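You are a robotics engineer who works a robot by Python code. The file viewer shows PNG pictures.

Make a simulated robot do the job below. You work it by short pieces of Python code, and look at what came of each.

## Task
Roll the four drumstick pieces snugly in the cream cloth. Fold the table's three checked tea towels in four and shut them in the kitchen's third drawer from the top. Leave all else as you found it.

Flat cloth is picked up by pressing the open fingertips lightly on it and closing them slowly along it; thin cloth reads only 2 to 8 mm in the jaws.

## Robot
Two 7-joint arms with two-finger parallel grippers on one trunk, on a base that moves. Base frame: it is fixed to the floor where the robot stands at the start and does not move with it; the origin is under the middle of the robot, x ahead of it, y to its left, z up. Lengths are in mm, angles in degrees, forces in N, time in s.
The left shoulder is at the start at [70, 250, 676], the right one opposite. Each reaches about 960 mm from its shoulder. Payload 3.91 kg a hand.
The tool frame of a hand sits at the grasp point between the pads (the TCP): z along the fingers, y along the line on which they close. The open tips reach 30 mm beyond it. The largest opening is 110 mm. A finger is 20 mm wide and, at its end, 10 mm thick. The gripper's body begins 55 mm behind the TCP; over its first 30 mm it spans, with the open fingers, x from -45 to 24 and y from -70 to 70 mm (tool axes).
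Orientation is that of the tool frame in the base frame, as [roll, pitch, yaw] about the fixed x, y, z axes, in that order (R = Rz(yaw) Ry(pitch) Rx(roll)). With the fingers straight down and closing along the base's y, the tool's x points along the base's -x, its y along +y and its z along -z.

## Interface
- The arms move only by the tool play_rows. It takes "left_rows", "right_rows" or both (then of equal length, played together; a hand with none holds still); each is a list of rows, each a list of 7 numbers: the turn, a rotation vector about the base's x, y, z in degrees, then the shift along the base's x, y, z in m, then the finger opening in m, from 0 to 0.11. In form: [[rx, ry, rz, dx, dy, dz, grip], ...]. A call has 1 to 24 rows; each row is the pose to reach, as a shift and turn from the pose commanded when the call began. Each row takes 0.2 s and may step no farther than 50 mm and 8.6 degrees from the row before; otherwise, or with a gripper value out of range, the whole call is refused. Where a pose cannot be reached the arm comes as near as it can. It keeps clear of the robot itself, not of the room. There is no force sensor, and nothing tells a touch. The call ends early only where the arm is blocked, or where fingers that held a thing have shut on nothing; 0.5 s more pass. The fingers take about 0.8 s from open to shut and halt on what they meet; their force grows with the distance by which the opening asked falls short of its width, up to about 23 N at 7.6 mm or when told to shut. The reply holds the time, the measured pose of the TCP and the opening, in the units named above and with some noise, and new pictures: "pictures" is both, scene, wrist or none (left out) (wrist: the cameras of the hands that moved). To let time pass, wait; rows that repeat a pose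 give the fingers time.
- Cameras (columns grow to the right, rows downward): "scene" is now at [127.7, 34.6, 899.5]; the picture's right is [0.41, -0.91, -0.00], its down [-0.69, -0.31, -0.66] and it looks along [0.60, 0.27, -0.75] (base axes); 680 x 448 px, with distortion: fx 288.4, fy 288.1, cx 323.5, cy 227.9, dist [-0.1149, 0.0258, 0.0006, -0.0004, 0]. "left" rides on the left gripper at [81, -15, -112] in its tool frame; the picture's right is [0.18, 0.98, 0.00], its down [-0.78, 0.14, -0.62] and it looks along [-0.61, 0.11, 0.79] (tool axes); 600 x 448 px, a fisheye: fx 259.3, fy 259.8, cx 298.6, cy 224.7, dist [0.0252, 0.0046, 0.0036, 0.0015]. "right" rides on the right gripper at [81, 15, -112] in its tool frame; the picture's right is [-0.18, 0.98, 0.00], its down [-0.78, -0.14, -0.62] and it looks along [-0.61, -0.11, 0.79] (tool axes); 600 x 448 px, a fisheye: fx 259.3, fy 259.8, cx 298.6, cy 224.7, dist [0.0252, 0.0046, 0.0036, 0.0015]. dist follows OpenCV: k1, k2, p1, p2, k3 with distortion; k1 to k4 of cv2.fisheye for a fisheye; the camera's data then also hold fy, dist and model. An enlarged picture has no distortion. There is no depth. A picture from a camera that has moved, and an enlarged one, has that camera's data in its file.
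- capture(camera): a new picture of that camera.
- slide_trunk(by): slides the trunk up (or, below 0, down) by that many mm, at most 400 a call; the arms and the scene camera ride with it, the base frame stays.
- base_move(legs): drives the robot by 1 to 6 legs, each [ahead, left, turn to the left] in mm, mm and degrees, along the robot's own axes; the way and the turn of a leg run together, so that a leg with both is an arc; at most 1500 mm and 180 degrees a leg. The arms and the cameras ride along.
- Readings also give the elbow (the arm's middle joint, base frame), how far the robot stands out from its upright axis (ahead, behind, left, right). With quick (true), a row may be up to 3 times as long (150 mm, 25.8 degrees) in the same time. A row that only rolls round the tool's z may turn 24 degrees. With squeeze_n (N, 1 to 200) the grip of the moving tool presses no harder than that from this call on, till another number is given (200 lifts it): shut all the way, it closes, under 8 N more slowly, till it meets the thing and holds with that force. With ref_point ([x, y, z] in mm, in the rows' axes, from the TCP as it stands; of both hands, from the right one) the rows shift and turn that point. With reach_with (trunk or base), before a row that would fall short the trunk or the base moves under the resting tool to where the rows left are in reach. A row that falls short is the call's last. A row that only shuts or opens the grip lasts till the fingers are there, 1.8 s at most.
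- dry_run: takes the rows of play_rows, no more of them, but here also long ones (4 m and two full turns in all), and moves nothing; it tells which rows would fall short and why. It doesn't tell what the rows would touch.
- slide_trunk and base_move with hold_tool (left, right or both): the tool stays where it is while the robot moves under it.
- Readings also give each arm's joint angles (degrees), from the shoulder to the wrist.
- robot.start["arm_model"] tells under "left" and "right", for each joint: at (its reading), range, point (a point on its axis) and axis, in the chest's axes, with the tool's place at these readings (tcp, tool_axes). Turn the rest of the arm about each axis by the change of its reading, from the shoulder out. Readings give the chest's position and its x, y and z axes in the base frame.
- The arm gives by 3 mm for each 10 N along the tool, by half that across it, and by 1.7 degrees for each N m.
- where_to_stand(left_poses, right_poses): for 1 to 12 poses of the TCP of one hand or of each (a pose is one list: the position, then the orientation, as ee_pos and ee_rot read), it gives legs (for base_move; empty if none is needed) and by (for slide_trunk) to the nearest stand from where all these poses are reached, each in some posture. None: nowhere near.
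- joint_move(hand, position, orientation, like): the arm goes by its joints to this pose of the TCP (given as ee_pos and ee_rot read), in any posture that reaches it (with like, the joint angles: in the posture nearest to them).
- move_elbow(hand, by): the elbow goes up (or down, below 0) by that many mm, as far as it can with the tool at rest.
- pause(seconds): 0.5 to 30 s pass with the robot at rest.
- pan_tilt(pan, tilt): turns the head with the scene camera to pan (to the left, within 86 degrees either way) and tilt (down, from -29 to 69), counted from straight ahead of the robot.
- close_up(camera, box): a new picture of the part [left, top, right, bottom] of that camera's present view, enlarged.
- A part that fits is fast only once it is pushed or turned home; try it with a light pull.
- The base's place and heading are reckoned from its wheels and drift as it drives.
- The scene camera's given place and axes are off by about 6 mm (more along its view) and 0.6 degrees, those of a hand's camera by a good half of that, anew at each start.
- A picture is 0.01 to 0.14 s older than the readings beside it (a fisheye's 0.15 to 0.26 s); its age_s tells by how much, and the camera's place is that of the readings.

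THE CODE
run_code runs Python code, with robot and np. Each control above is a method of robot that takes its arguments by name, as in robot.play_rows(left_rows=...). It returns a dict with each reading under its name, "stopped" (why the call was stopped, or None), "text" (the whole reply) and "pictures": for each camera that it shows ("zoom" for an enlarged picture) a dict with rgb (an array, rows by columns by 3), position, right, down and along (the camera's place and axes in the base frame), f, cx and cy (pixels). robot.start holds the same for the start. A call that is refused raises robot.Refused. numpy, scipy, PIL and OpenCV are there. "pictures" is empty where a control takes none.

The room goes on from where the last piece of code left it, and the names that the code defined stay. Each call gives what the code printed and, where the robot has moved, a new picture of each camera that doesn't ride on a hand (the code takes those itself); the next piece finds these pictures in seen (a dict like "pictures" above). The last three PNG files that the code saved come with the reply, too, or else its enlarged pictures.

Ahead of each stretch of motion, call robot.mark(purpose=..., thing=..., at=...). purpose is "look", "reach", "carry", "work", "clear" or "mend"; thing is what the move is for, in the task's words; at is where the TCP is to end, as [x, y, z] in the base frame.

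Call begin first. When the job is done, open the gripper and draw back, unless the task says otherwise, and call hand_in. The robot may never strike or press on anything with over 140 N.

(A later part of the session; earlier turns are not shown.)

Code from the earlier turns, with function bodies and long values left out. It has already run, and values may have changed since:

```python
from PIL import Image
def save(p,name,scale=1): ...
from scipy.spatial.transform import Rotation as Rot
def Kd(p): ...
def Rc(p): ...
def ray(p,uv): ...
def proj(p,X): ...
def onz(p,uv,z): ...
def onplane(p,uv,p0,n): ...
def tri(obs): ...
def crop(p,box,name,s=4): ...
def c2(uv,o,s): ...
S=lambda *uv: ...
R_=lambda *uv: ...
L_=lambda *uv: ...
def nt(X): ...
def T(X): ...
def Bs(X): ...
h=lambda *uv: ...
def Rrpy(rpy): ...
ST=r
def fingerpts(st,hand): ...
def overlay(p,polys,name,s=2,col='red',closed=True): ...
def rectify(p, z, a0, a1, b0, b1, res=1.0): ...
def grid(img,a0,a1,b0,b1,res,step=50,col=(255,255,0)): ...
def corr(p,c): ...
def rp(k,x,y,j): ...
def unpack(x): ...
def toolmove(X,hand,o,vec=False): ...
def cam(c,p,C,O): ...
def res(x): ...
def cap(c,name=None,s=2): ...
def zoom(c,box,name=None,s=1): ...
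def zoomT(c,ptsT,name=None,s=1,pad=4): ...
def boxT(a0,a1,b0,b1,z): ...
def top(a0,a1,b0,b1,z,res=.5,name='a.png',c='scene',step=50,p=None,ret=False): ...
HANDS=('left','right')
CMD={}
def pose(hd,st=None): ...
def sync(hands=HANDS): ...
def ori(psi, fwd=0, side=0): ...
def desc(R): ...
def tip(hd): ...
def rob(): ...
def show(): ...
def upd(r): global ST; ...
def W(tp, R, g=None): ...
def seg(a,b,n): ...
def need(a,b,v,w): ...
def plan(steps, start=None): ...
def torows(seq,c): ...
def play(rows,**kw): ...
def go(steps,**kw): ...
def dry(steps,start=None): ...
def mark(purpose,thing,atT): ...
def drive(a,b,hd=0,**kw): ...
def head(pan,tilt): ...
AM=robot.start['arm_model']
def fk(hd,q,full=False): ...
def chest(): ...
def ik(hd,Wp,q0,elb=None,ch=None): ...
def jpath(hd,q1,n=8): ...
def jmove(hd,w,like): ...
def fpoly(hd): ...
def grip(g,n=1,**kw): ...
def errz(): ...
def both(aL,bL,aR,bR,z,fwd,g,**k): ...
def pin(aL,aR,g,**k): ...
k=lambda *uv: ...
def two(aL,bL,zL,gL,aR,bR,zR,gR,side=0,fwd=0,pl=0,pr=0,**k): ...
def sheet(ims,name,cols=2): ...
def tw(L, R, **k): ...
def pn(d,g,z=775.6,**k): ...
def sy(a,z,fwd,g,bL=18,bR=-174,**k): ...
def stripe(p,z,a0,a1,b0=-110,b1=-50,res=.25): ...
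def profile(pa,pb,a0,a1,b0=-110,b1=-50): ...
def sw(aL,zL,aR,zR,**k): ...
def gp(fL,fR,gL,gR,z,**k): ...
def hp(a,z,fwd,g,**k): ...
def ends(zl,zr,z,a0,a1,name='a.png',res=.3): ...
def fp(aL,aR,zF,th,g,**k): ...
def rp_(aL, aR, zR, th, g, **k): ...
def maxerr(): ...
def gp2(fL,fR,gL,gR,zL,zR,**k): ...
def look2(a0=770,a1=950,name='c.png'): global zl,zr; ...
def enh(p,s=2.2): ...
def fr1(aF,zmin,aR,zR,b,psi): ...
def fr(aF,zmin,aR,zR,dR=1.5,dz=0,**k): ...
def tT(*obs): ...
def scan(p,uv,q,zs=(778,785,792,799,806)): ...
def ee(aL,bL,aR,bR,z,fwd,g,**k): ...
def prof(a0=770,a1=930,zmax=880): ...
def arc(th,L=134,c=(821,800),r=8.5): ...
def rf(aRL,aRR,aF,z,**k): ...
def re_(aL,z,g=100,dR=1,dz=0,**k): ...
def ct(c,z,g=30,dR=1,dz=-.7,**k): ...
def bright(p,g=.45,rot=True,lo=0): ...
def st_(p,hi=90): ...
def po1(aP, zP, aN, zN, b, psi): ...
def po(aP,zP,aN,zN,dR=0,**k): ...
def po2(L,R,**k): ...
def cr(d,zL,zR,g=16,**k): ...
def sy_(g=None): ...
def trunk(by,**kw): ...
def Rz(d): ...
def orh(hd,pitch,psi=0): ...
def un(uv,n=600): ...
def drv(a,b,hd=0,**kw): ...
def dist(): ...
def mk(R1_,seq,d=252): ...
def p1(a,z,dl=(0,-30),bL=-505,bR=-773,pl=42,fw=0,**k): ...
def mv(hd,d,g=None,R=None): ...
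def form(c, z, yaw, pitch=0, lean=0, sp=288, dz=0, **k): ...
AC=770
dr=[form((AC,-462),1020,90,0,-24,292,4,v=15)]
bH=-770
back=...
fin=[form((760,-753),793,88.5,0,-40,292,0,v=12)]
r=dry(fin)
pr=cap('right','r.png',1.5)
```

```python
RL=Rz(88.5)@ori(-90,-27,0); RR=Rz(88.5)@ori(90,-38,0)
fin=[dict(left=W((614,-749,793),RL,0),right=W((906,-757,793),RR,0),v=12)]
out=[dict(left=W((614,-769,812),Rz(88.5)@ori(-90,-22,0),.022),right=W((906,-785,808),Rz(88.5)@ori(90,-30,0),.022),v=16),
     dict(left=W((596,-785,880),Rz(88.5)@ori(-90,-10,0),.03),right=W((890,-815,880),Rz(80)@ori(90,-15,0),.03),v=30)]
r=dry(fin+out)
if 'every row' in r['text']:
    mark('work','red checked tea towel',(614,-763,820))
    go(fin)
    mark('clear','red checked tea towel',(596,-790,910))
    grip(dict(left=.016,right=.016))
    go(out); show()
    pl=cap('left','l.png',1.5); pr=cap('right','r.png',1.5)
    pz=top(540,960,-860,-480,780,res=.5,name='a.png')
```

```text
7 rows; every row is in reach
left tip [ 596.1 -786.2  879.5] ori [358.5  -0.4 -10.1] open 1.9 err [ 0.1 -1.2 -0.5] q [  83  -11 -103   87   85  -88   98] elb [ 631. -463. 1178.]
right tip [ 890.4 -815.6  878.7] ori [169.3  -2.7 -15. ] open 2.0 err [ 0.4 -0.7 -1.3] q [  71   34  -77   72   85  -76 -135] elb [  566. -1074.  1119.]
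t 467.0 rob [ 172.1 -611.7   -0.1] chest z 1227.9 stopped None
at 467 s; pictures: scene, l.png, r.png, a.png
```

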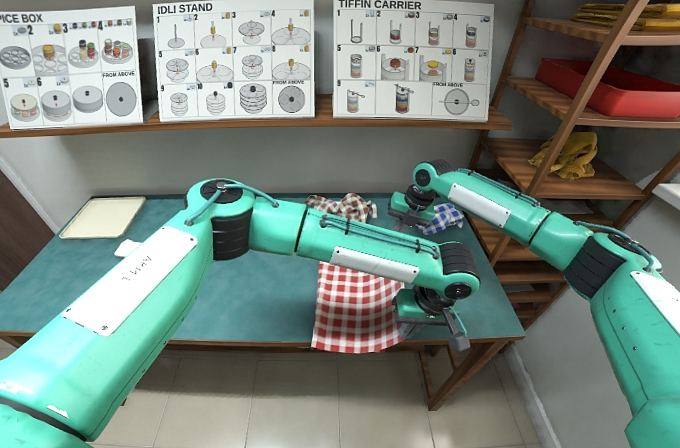

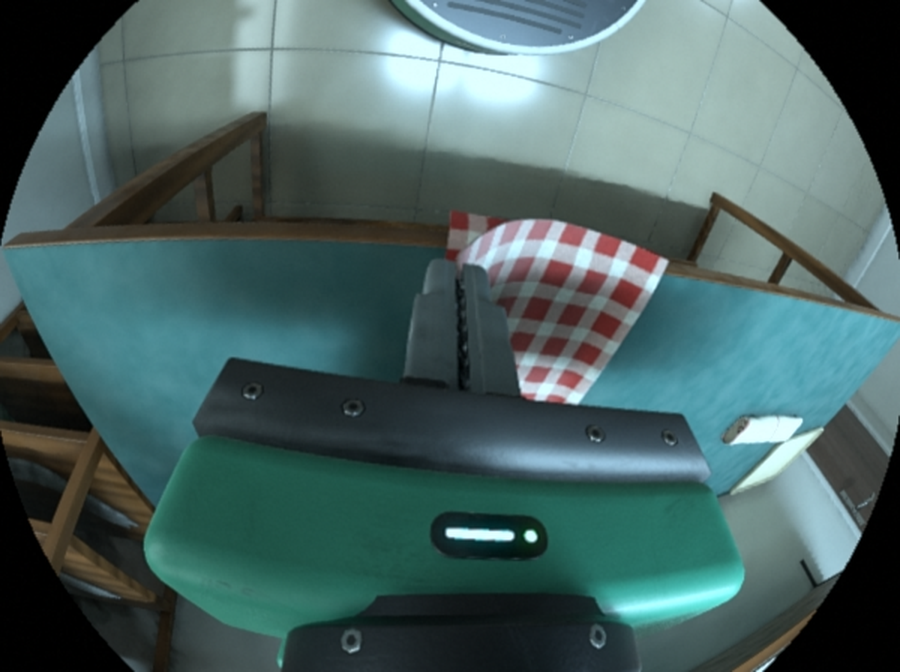

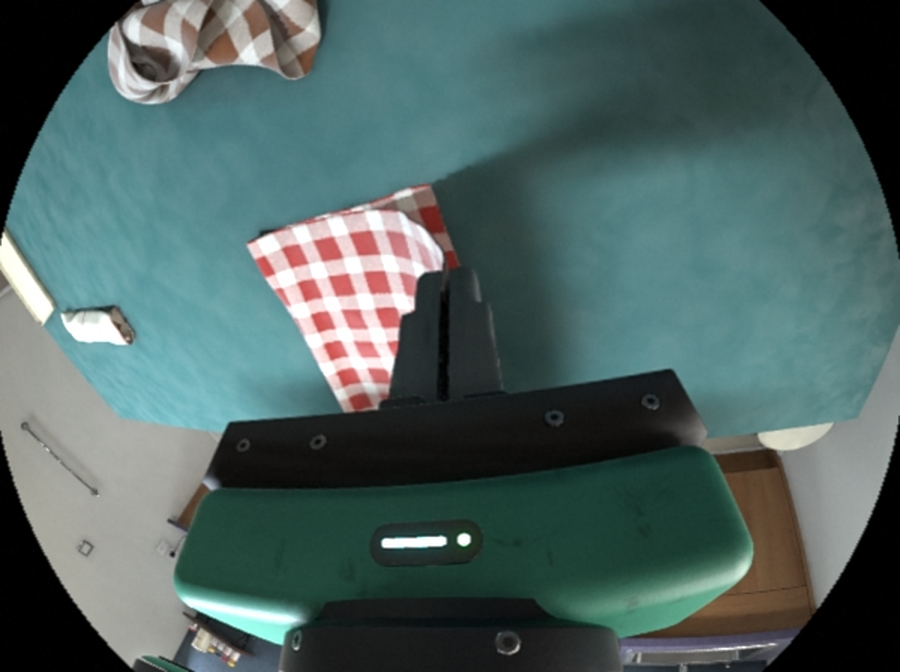

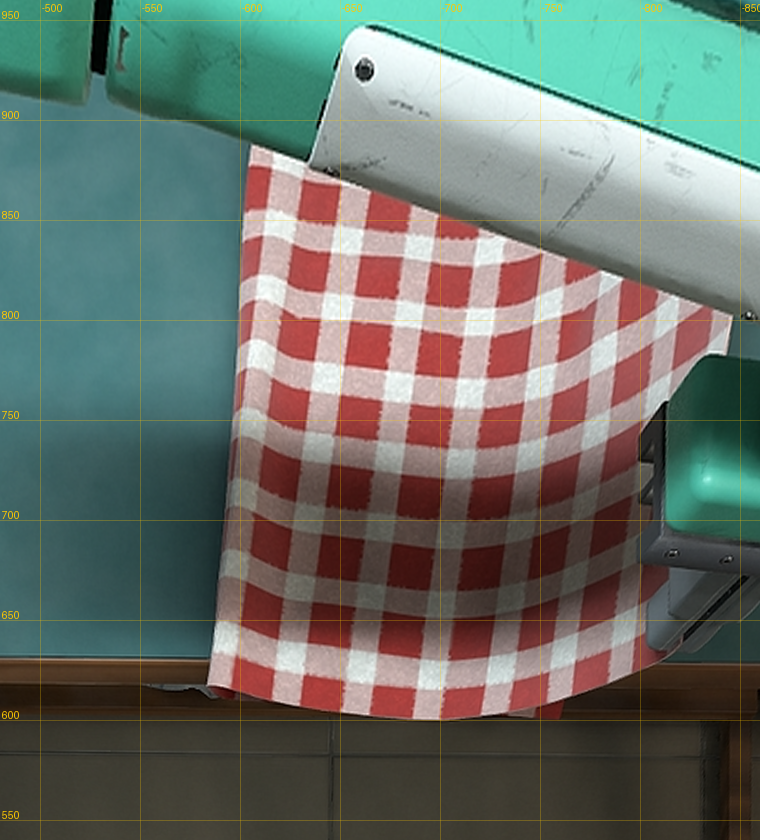

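```python
sync(); 
for h in HANDS: CMD[h]=(*CMD[h][:2],0)
redo=[form((762,-720),930,88.5,0,-12,292,0,v=30),form((765,-625),935,88.5,0,-15,292,0,v=30),form((763,-670),885,88.5,0,-24,292,0,v=25),form((761,-715),840,88.5,0,-28,292,0,v=25),
      dict(left=W((614,-740,805),RL,0),right=W((906,-747,805),RR,0),v=20)]+fin
r=dry(redo)
```

```text
19 rows; every row is in reach
at 467 s; pictures: scene
```

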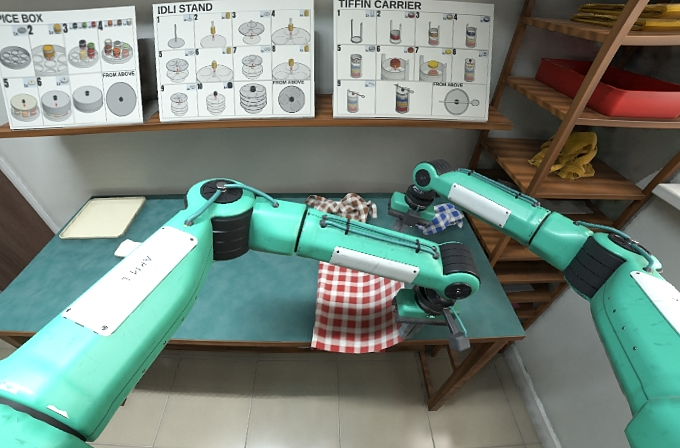

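```python
redo=[form((758,-740),962,88.5,0,-12,292,0,v=35),form((764,-660),1002,88.5,0,-10,292,0,v=35),form((768,-585),1003,88.5,0,-12,292,0,v=35),form((768,-545),970,88.5,0,-15,292,0,v=30),
      form((766,-620),925,88.5,0,-22,292,0,v=30),form((763,-700),862,88.5,0,-28,292,0,v=30),dict(left=W((614,-740,805),RL,0),right=W((906,-747,805),RR,0),v=20)]+fin
r=dry(redo)
if 'every row' in r['text']:
    mark('mend','red checked tea towel',(614,-763,820))
    go(redo); show()
    pl=cap('left','l.png',1.5); pr=cap('right','r.png',1.5)
    pz=top(540,960,-860,-480,780,res=.5,name='a.png')
```

```text
26 rows; every row is in reach
left tip [ 614.1 -749.   792.6] ori [358.4  -0.7 -26.8] open 1.9 err [ 0.1  0.  -0.3] q [  76  -17 -112   72   82  -96   92] elb [ 607. -502. 1127.]
right tip [ 906.1 -756.3  792.9] ori [178.   -1.3 -37.7] open 2.0 err [ 0.   0.8 -0. ] q [  58   26  -64   54   97  -67 -165] elb [  558. -1021.  1038.]
t 473.5 rob [ 172.1 -611.7   -0.1] chest z 1228.2 stopped None
at 474 s; pictures: scene, l.png, r.png, a.png
```

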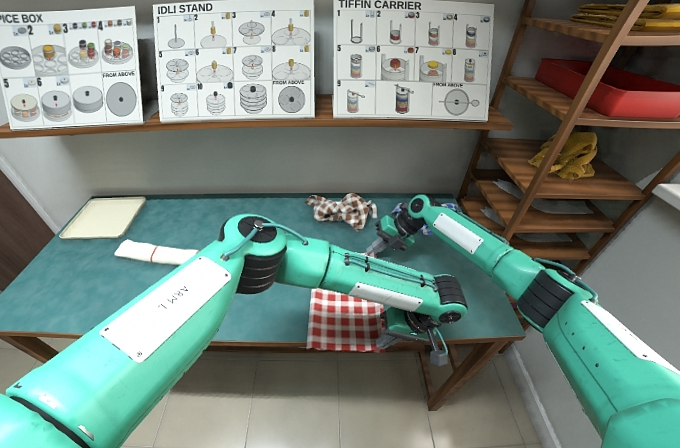

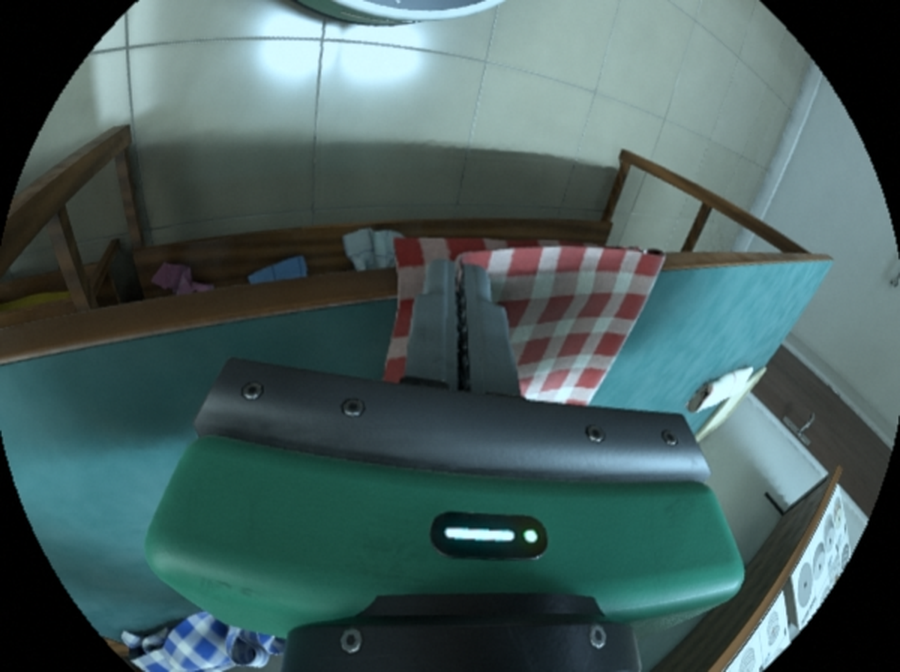

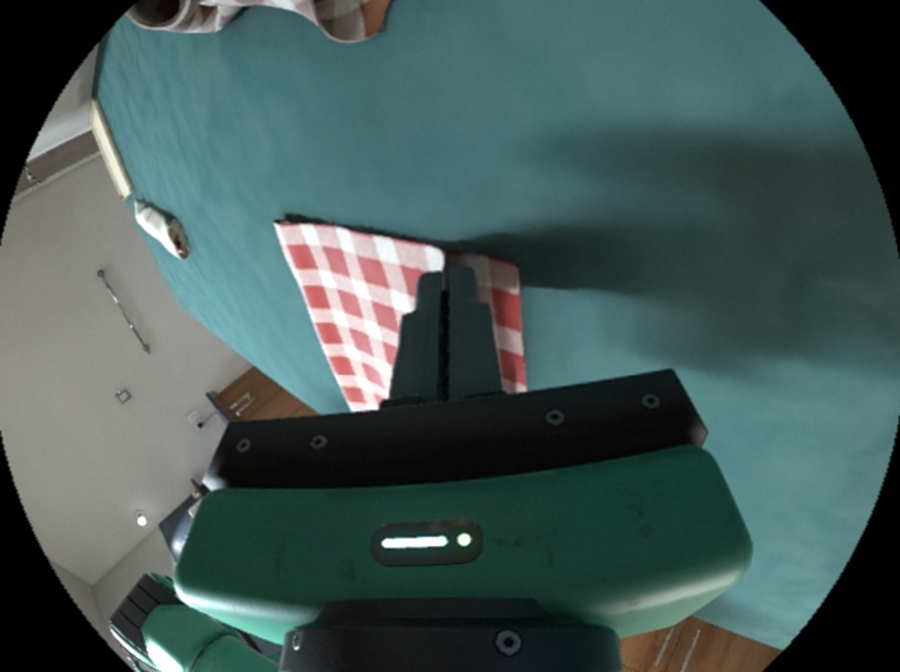

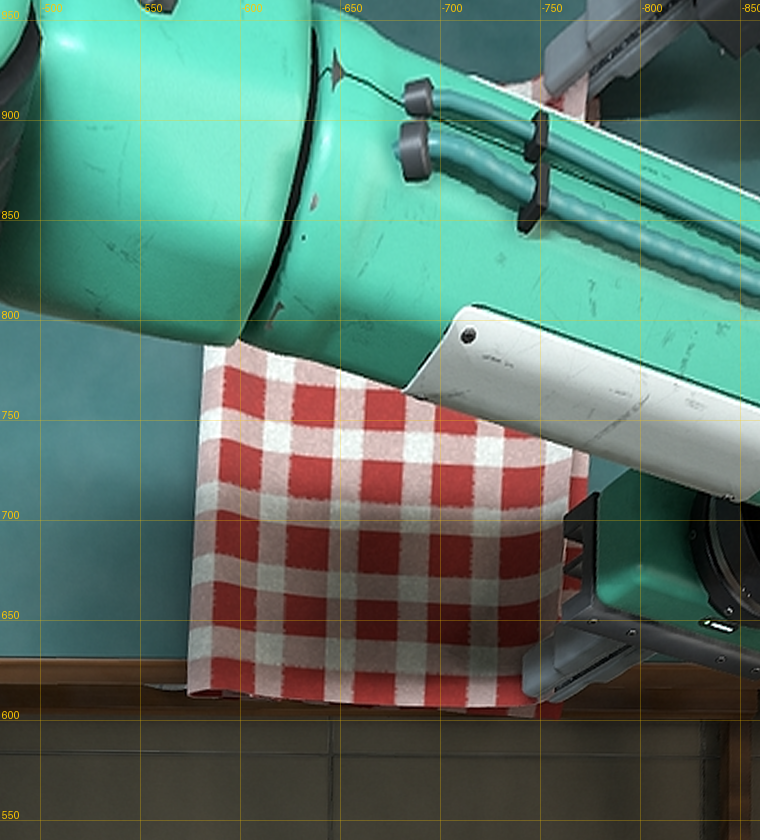

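```python
z1=zoomT('scene',boxT(590,660,-680,-560,778),'a.png')
z2=zoom('left',[370,140,460,210],'b.png')
z3=zoom('right',[165,120,265,195],'c.png')
```

```text
at 474 s; pictures: a.png, b.png, c.png
```

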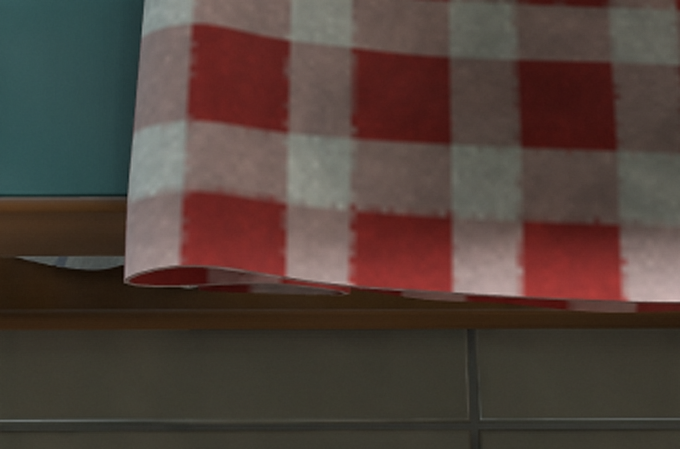

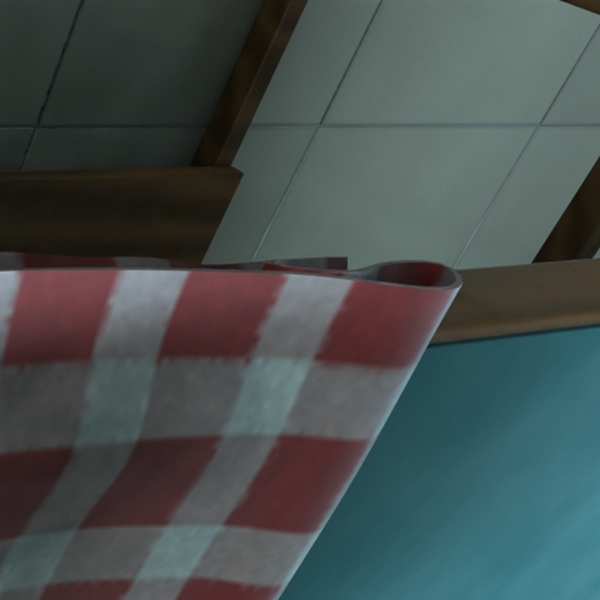

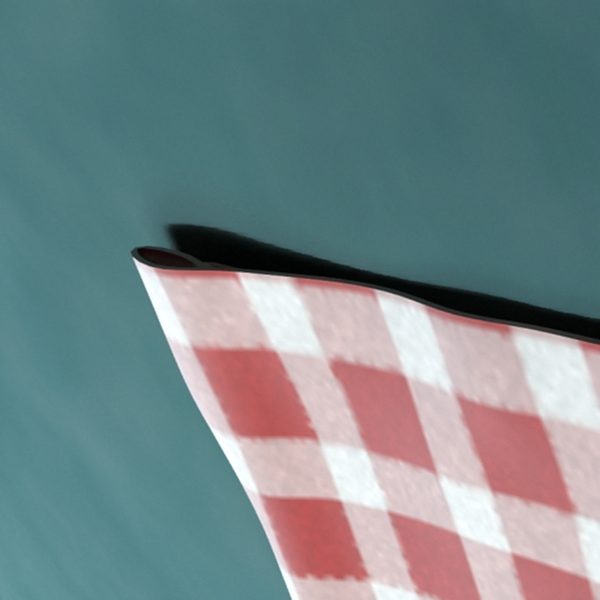

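```python
op=[form((762,-715),860,88.5,0,-22,292,0,v=38),form((765,-640),950,88.5,0,-15,292,0,v=38),form((768,-540),1008,88.5,0,-18,292,0,v=38),form((770,-460),1018,89,0,-24,292,0,v=30)]
r=dry(op)
if 'every row' in r['text']:
    mark('mend','red checked tea towel',(624,-470,1050))
    go(op); show()
    pz=top(540,960,-860,-480,780,res=.5,name='a.png')
```

```text
14 rows; every row is in reach
left tip [ 624.1 -456.5 1018. ] ori [358.7  -0.6 -23.6] open 1.9 err [0.  1.1 0.1] q [ 104   29 -106  121   95 -100   89] elb [ 595. -186. 1308.]
right tip [ 915.8 -460.9 1018.4] ori [179.1  -0.7 -23.8] open 2.0 err [-0.3  1.8  0.4] q [  83   -7  -72   41   88  -79 -134] elb [ 636. -800. 1187.]
t 477.7 rob [ 172.1 -611.7   -0.1] chest z 1228.4 stopped None
at 478 s; pictures: scene, a.png
```

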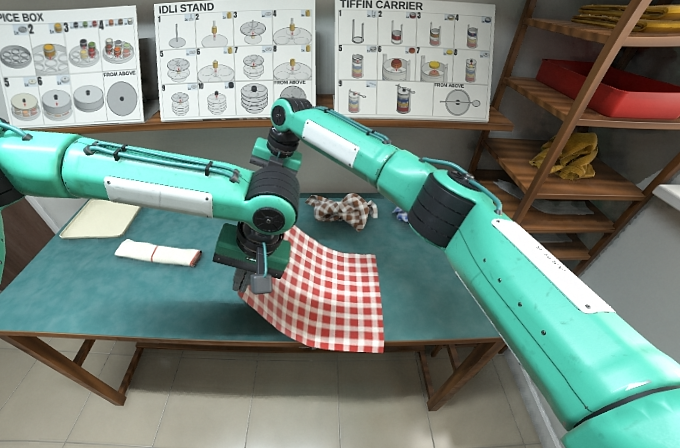

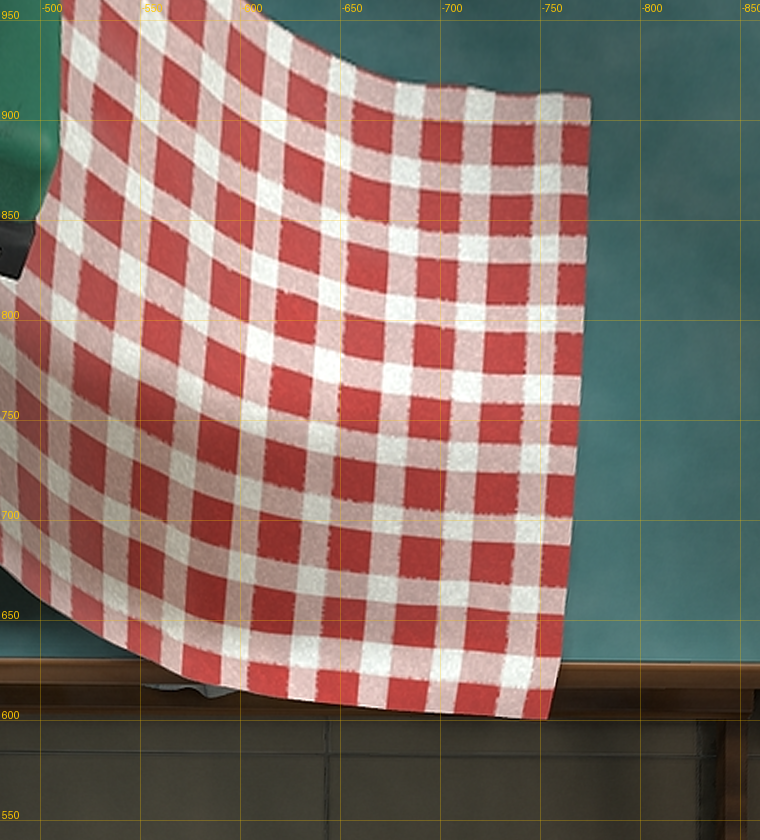

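```python
bH=-764
RL=Rz(87.5)@ori(-90,-27,0); RR=Rz(87.5)@ori(90,-38,0)
back=[form((769,bH+250),965,89,0,-18,292,2,v=32),form((766,bH+150),925,88.5,0,-24,292,0,v=32),form((763,bH+70),862,88,0,-30,292,0,v=30),
      dict(left=W((614,-733,807),RL,0),right=W((906,-744,807),RR,0),v=22),dict(left=W((613,-743,793),RL,0),right=W((905,-754,793),RR,0),v=12)]
out=[dict(left=W((613,-763,812),Rz(88.5)@ori(-90,-22,0),22),right=W((905,-782,808),Rz(88.5)@ori(90,-30,0),22),v=16),
     dict(left=W((590,-775,875),Rz(80)@ori(-90,-8,0),30),right=W((885,-812,880),Rz(80)@ori(90,-15,0),30),v=30)]
r=dry(back+out)
if 'every row' in r['text']:
    mark('work','red checked tea towel',(613,-757,820))
    go(back)
    mark('clear','red checked tea towel',(590,-780,905))
    grip(dict(left=16,right=16)); print(ST['left_opening'],ST['right_opening'])
    if min(ST['left_opening'],ST['right_opening'])>10:
        go(out); show()
    pl=cap('left','l.png',1.5); pr=cap('right','r.png',1.5)
    pz=top(540,960,-860,-480,780,res=.5,name='a.png')
```

```text
22 rows; every row is in reach
15.9 15.9
left tip [ 590.5 -775.   875.6] ori [349.8  -1.5  -7.7] open 29.9 err [0.4 0.2 0.6] q [  84   -9 -105   91   84  -84   92] elb [ 635. -447. 1186.]
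right tip [ 885.  -812.4  880.2] ori [169.7  -2.7 -14.7] open 30.0 err [ 0.  -0.3  0.2] q [  69   34  -74   74   82  -78 -134] elb [  564. -1074.  1112.]
t 485.1 rob [ 172.1 -611.7   -0.1] chest z 1228.9 stopped None
at 485 s; pictures: scene, l.png, r.png, a.png
```

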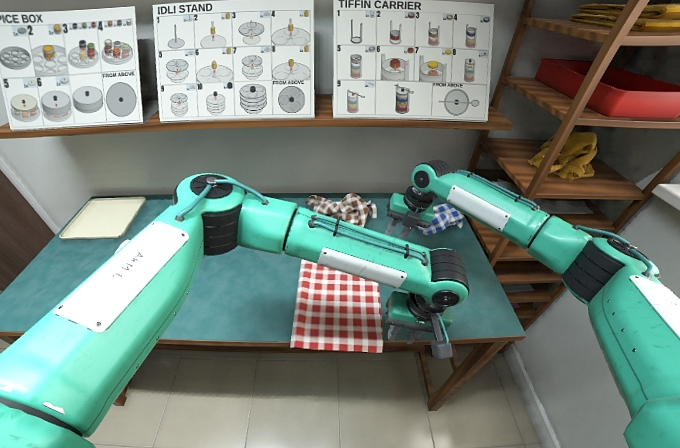

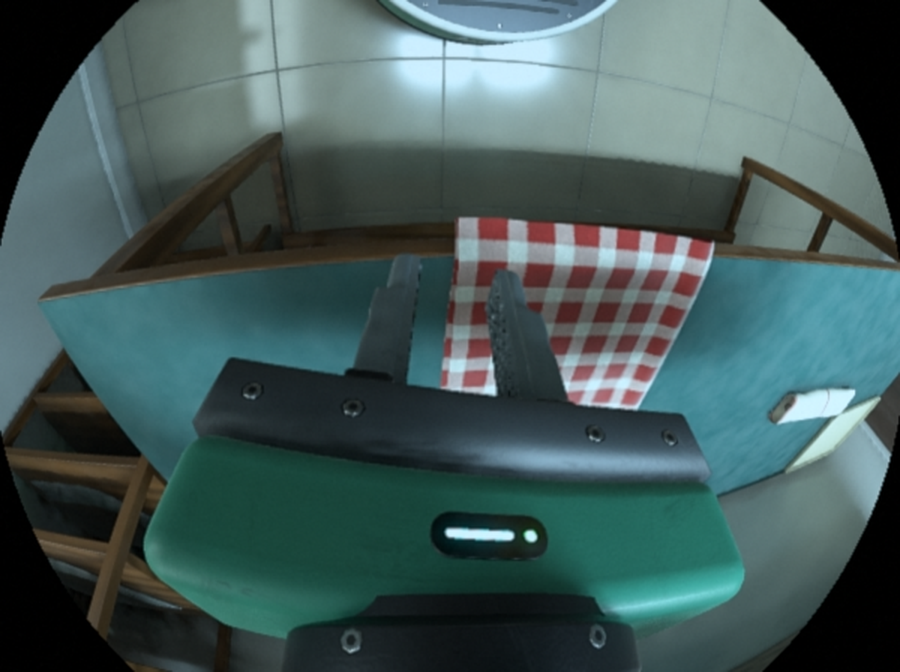

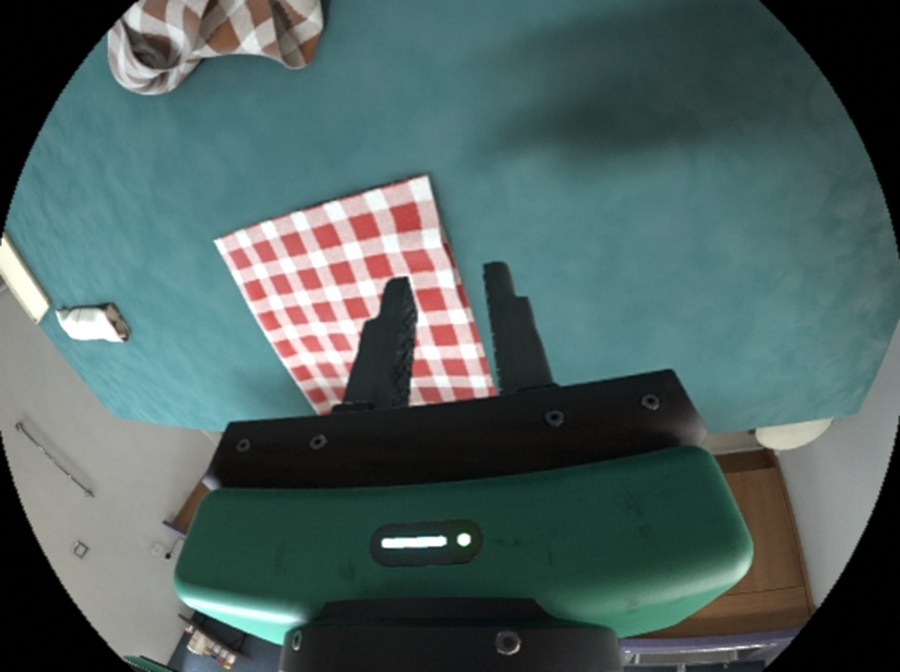

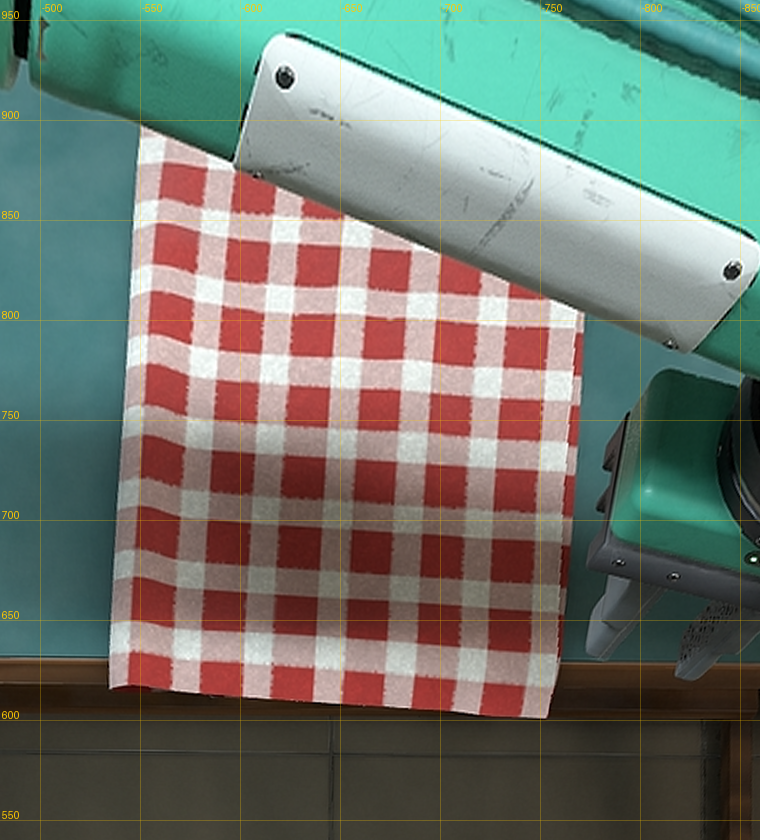

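```python
def hz(L,R,pit=78,g=(50,50),ps=(-90,90),**k):
    if np.isscalar(pit): pit=(pit,pit)
    if np.isscalar(g): g=(g,g)
    return dict(left=W(L,orh(0,pit[0],ps[0]),g[0]),right=W(R,orh(0,pit[1],ps[1]),g[1]),**k)
ap=[hz((575,-690,872),(770,-795,892),(22,18),40,(-42,138),w=8.4),hz((565,-590,835),(630,-760,855),(52,48),48,(-76,104),w=8.4),hz((575,-552,783),(575,-738,778),78,50,w=8.4)]
r=dry(ap)
```

```text
15 rows; left hand would fall short: row 14, 15 (row 14: joint 3, 6 at its end (1 is at the shoulder); short by 19.0 mm and 8.0 degrees; another posture of the arm reaches the last pose; with reach_with the robot looks for a place from which the rows are in reach)
at 485 s; pictures: scene
```

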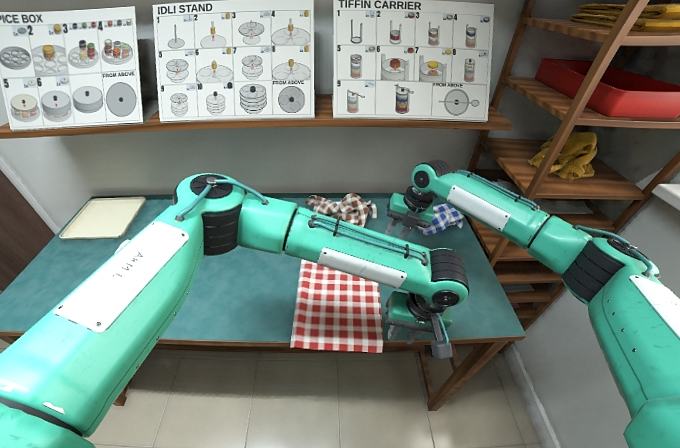

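```python
print(AM['left']['range'],AM['right']['range'])
def Ry(d): return Rot.from_rotvec([0,np.radians(d),0]).as_matrix()
def hz2(L,R,pit=78,g=(50,50),toe=(15,10),p0=75,**k):
    # toed-in horizontal grasp, then turned about b so that the pitch is pit
    if np.isscalar(pit): pit=(pit,pit)
    if np.isscalar(g): g=(g,g)
    return dict(left=W(L,Ry(p0-pit[0])@orh(-toe[0],p0,-90),g[0]),right=W(R,Ry(p0-pit[1])@orh(toe[1],p0,90),g[1]),**k)
for toe,pit in (((0,0),70),((12,8),75),((20,10),75),((12,8),70)):
    ap=[hz((580,-690,872),(770,-795,892),(22,18),40,(-45,140),w=8.4),hz((580,-590,835),(635,-760,855),(50,48),48,(-82,108),w=8.4),hz2((590,-548,785),(585,-742,778),pit,50,toe,w=8.4),hz2((627,-552,775),(627,-738,775),pit,50,toe)]
    print(toe,pit); r=dry(ap)
```

```text
[[-66.0, 170.0], [-23.0, 147.0], [-147.0, 147.0], [2.0, 144.0], [-164.0, 164.0], [-115.0, 115.0], [-172.0, 172.0]] [[-66.0, 170.0], [-23.0, 147.0], [-147.0, 147.0], [2.0, 144.0], [-164.0, 164.0], [-115.0, 115.0], [-172.0, 172.0]]
(0, 0) 70
17 rows; every row is in reach
(12, 8) 75
17 rows; every row is in reach
(20, 10) 75
18 rows; every row is in reach
(12, 8) 70
17 rows; every row is in reach
at 485 s; pictures: scene
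```

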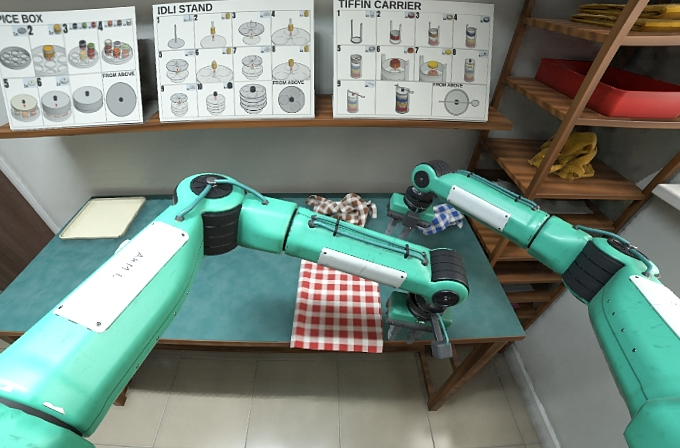

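```python
TOE=(12,6)
ap=[hz((580,-690,872),(770,-795,892),(22,18),40,(-45,140),w=8.4),hz((580,-590,835),(635,-760,855),(50,48),48,(-82,108),w=8.4),hz2((590,-548,783),(583,-742,776),75,48,TOE,w=8.4)]
r=dry(ap)
if 'every row' in r['text']:
    mark('reach','red checked tea towel',(598,-546,785))
    go(ap); show()
    pl=cap('left','l.png',1.5); pr=cap('right','r.png',1.5)
    pz=top(540,960,-860,-480,780,res=.5,name='a.png')
```

```text
15 rows; every row is in reach
left tip [ 589.5 -546.9  783.2] ori [266.9 -74.6  11.8] open 46.9 err [-0.5  1.2  0.2] q [  66   13 -147  118  -27 -110   43] elb [ 596. -287. 1052.]
right tip [ 582.5 -741.5  775.9] ori [ 91.7 -74.7  -5.8] open 46.9 err [-0.5  0.5  0. ] q [ 24  42 -97 119 -57 -81  12] elb [  364. -1117.   943.]
t 488.8 rob [ 172.1 -611.7   -0.1] chest z 1228.7 stopped None
at 489 s; pictures: scene, l.png, r.png, a.png
```

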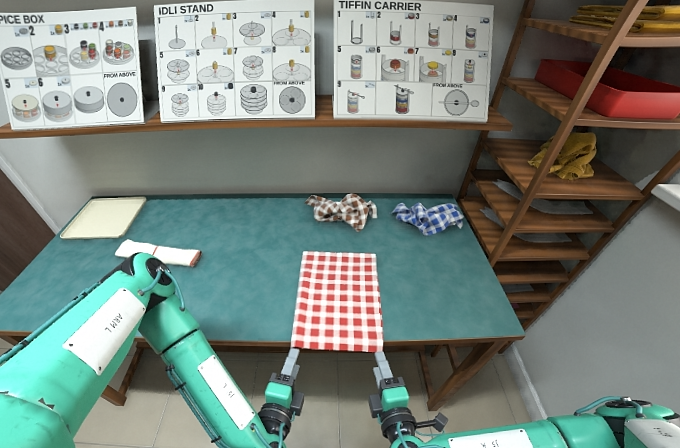

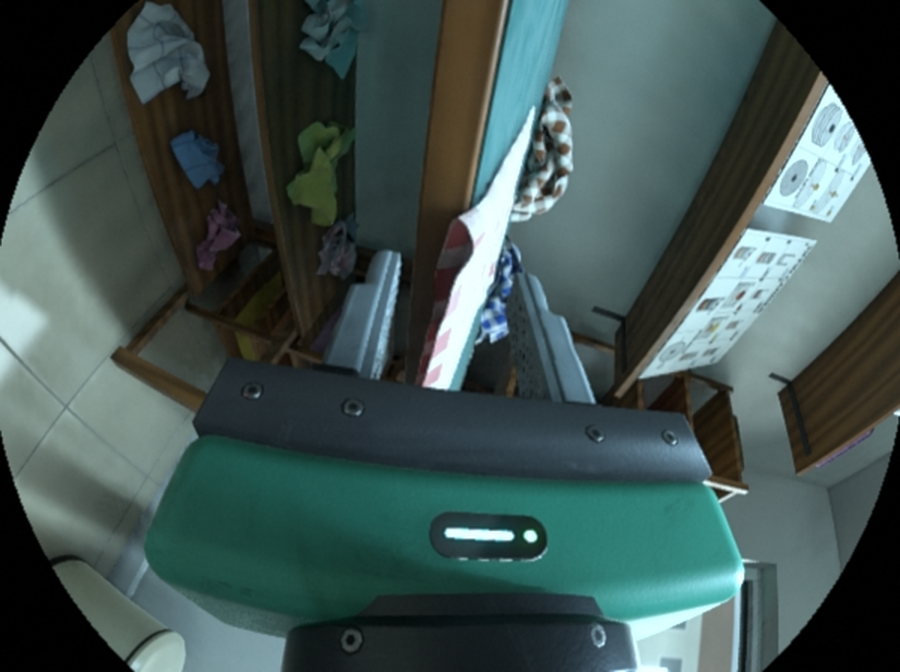

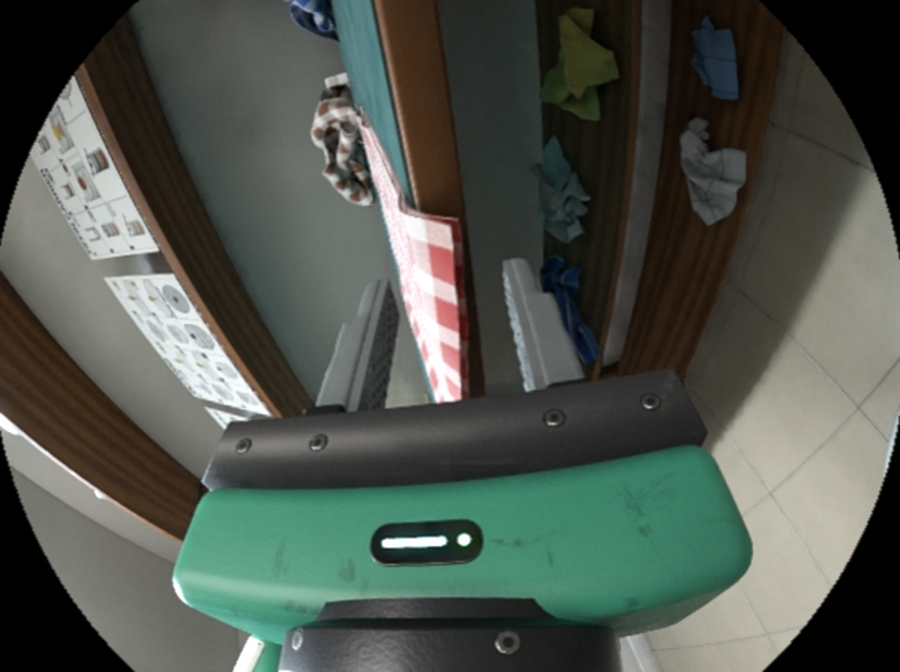

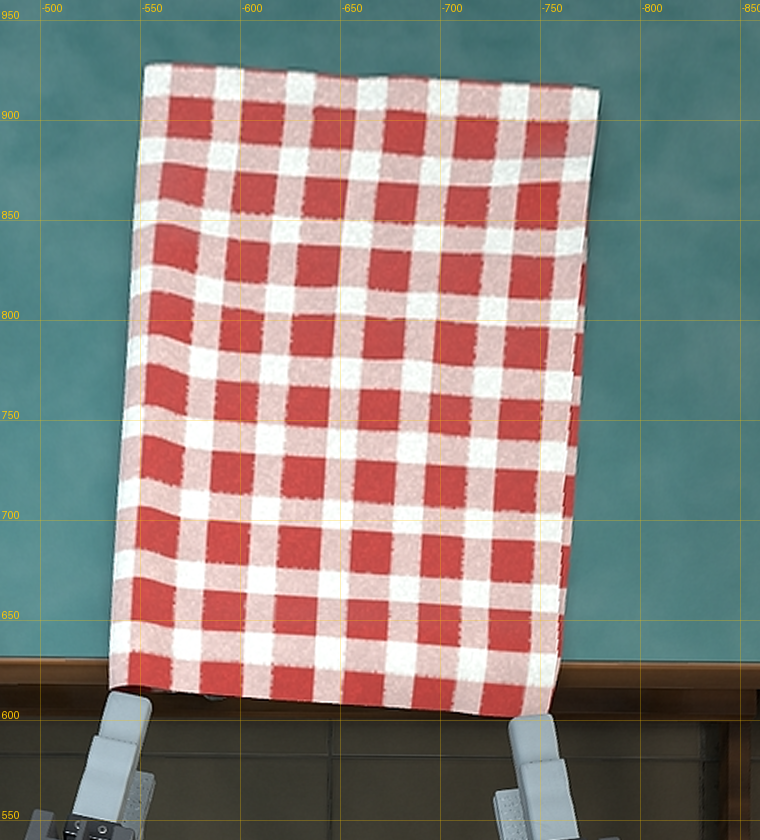

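```python
def uvT(p,X): return proj(p,Bs(np.array(X,float)))[0]
print('L corner',tT((pz,uvT(pz,(614,-535,780))),(pl,(308,145))))
print('R corner',tT((pz,uvT(pz,(601,-753,780))),(pr,(306,144.7))))
def over(p,lines,name,s=1.5,col=(255,255,0)):
    from PIL import ImageDraw
    im=Image.fromarray(p['rgb']).resize((int(p['rgb'].shape[1]*s),int(p['rgb'].shape[0]*s)),Image.BICUBIC); d=ImageDraw.Draw(im)
    for L in lines:
        for uv in proj(p,Bs(np.array(L,float))): 
            u,v=(uv+.5)*s; d.ellipse([u-1.5,v-1.5,u+1.5,v+1.5],fill=col)
    im.save(name)
def edge(b): return 632.5+(b+430)*(2/310)
E=lambda z,da=0,b0=-900,b1=-400:[(edge(b)+da,b,z) for b in np.arange(b0,b1,10)]
zl=zoom('left',[230,20,400,260]); zr=zoom('right',[210,20,380,260])
over(zl,[E(777),E(747)],'l.png',1.3); over(zr,[E(777),E(747)],'r.png',1.3)
```

```text
L corner (array([ 616.4, -533.3,  777.2]), [1.8, 1.8])
R corner (array([ 610.1, -758.1,  760.1]), [1.0, 1.0])
at 489 s; pictures: l.png, r.png
```

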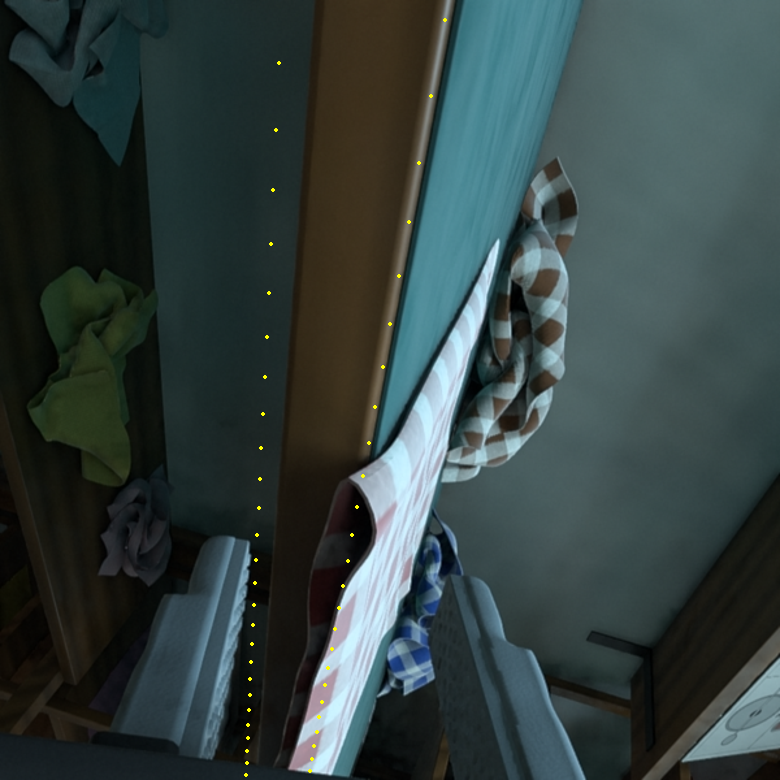

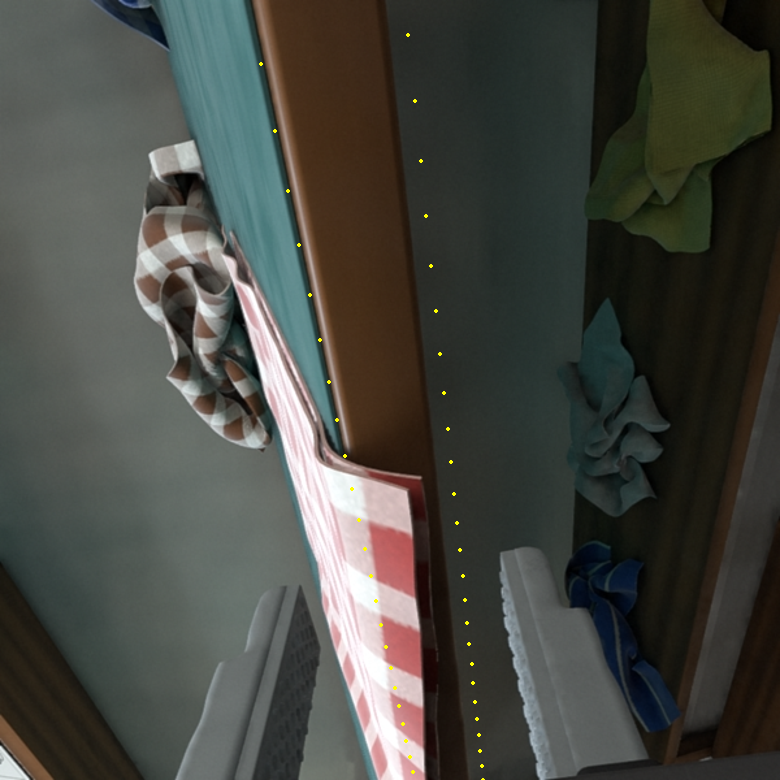

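```python
mark('reach','red checked tea towel',(600,-550,786))
go([hz2((610,-553,780),(606,-741,771),75,(40,46),TOE,v=20),hz2((628.5,-556,778.5),(627,-741,772),75,(34,44),TOE,v=12),hz2((628.5,-556,778.5),(627,-741,778),75,(14,20),TOE,n=2)])
grip(dict(left=0,right=0)); show()
zl=zoom('left',[230,100,400,280],'l.png'); zr=zoom('right',[210,100,380,280],'r.png')
pz=top(540,760,-800,-500,780,res=.4,name='a.png')
```

```text
left tip [ 628.3 -555.8  779.3] ori [266.8 -74.4  11.6] open 2.8 err [-0.1  0.2  0.9] q [  64   18 -139  114  -29 -101   38] elb [ 587. -257. 1049.]
right tip [ 626.5 -740.7  778.1] ori [ 91.9 -74.6  -5.8] open 11.8 err [-0.4  0.3  0.2] q [ 27  42 -94 117 -52 -77  12] elb [  383. -1114.   949.]
t 492.0 rob [ 172.1 -611.7   -0.1] chest z 1228.4 stopped None
at 492 s; pictures: scene, l.png, r.png, a.png
```

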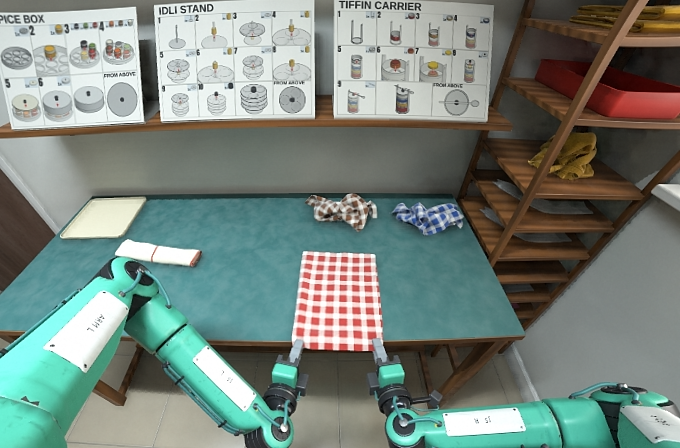

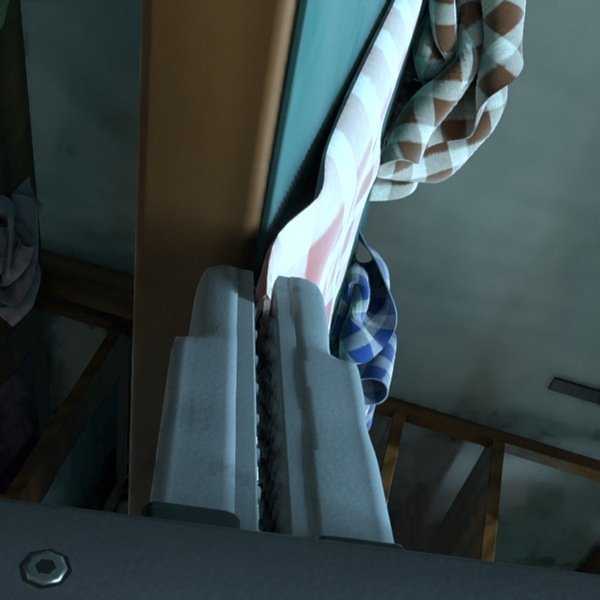

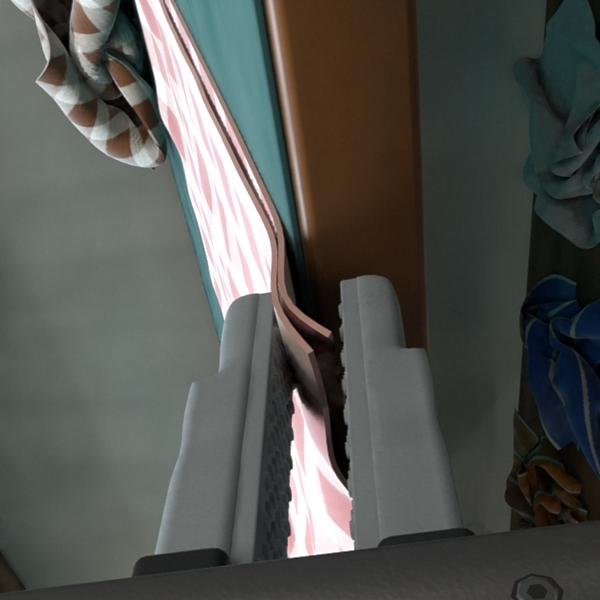

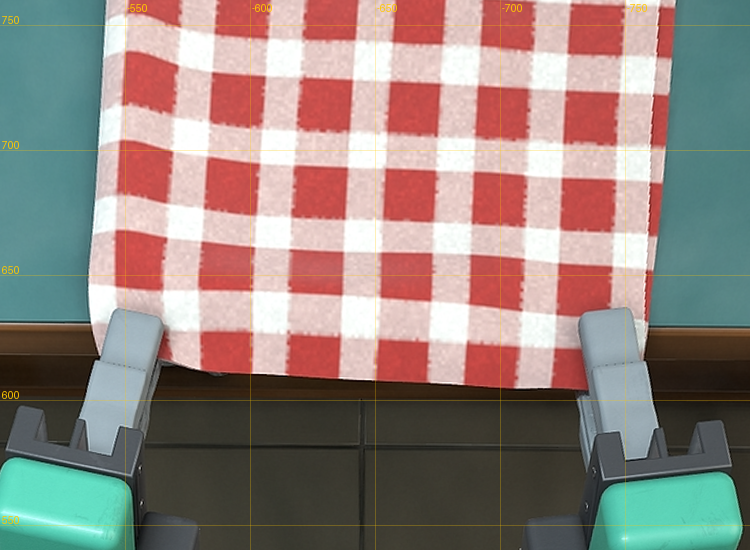

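```python
r=robot.capture(camera='right'); print(r.get('right_opening'))
mark('mend','red checked tea towel',(598,-744,787))
Rr=CMD['right'][1]
go([dict(right=W((626.5,-741,783),Rr,26),n=1),dict(right=W((626,-741,791),Rr,28),n=2),dict(right=W((625.5,-741,785),Rr,12),n=2),dict(right=W((625.5,-741,781),Rr,0),n=3)]); show()
zr=zoom('right',[210,100,380,280],'r.png')
```

```text
None
left tip [ 628.1 -555.5  779.3] ori [266.8 -74.5  11.6] open 2.8 err [-0.4  0.5  0.9] q [  64   18 -140  114  -29 -101   38] elb [ 587. -257. 1049.]
right tip [ 625.  -741.1  781.9] ori [ 91.7 -74.9  -5.7] open 3.1 err [-0.5 -0.   0.9] q [ 27  42 -94 117 -53 -78  12] elb [  381. -1115.   949.]
t 494.0 rob [ 172.1 -611.7   -0.1] chest z 1228.5 stopped None
at 494 s; pictures: scene, r.png
```

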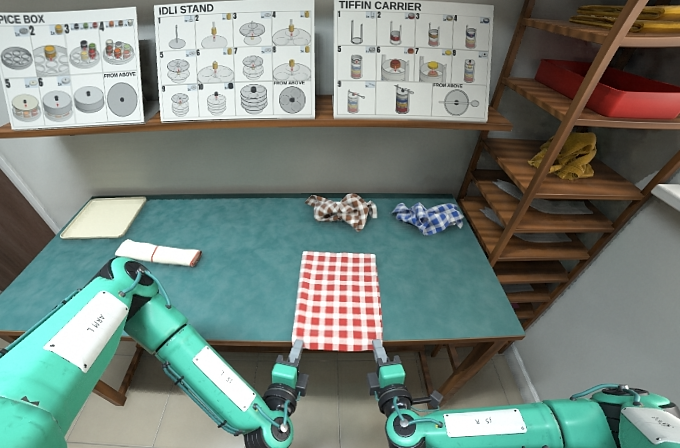

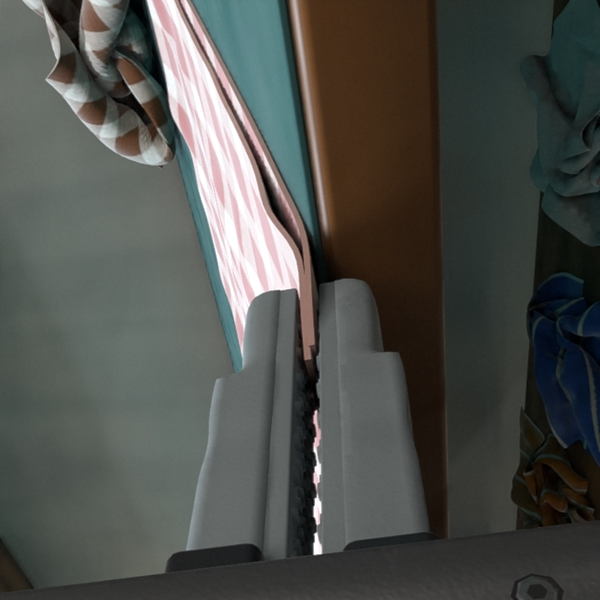

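```python
BL,BR=-555.5,-740.5
def f2(a,z,pit,dl=(0,8),g=0,**k): return hz2((a+dl[0],BL,z+dl[1]),(a,BR,z),pit,g,TOE,**k)
lift=[f2(626,840,64,(2,3),v=30),f2(620,940,44,(0,7)),f2(598,1030,27),f2(590,1054,22,v=20),f2(612,1044,22,v=15)]
r=dry(lift)
if 'every row' in r['text']:
    mark('work','red checked tea towel',(600,-555,1080))
    go(lift); show()
    pl=cap('left','l.png',1.5); pr=cap('right','r.png',1.5); p=cap('scene','s.png',2)
```

```text
13 rows; right hand would fall short: row 7, 8, 9, 10, 11, 12 (row 7: joint 4 at its end (1 is at the shoulder); short by 31.0 mm and 5.0 degrees; another posture of the arm reaches the last pose; with reach_with the robot looks for a place from which the rows are in reach)
at 494 s; pictures: scene
```

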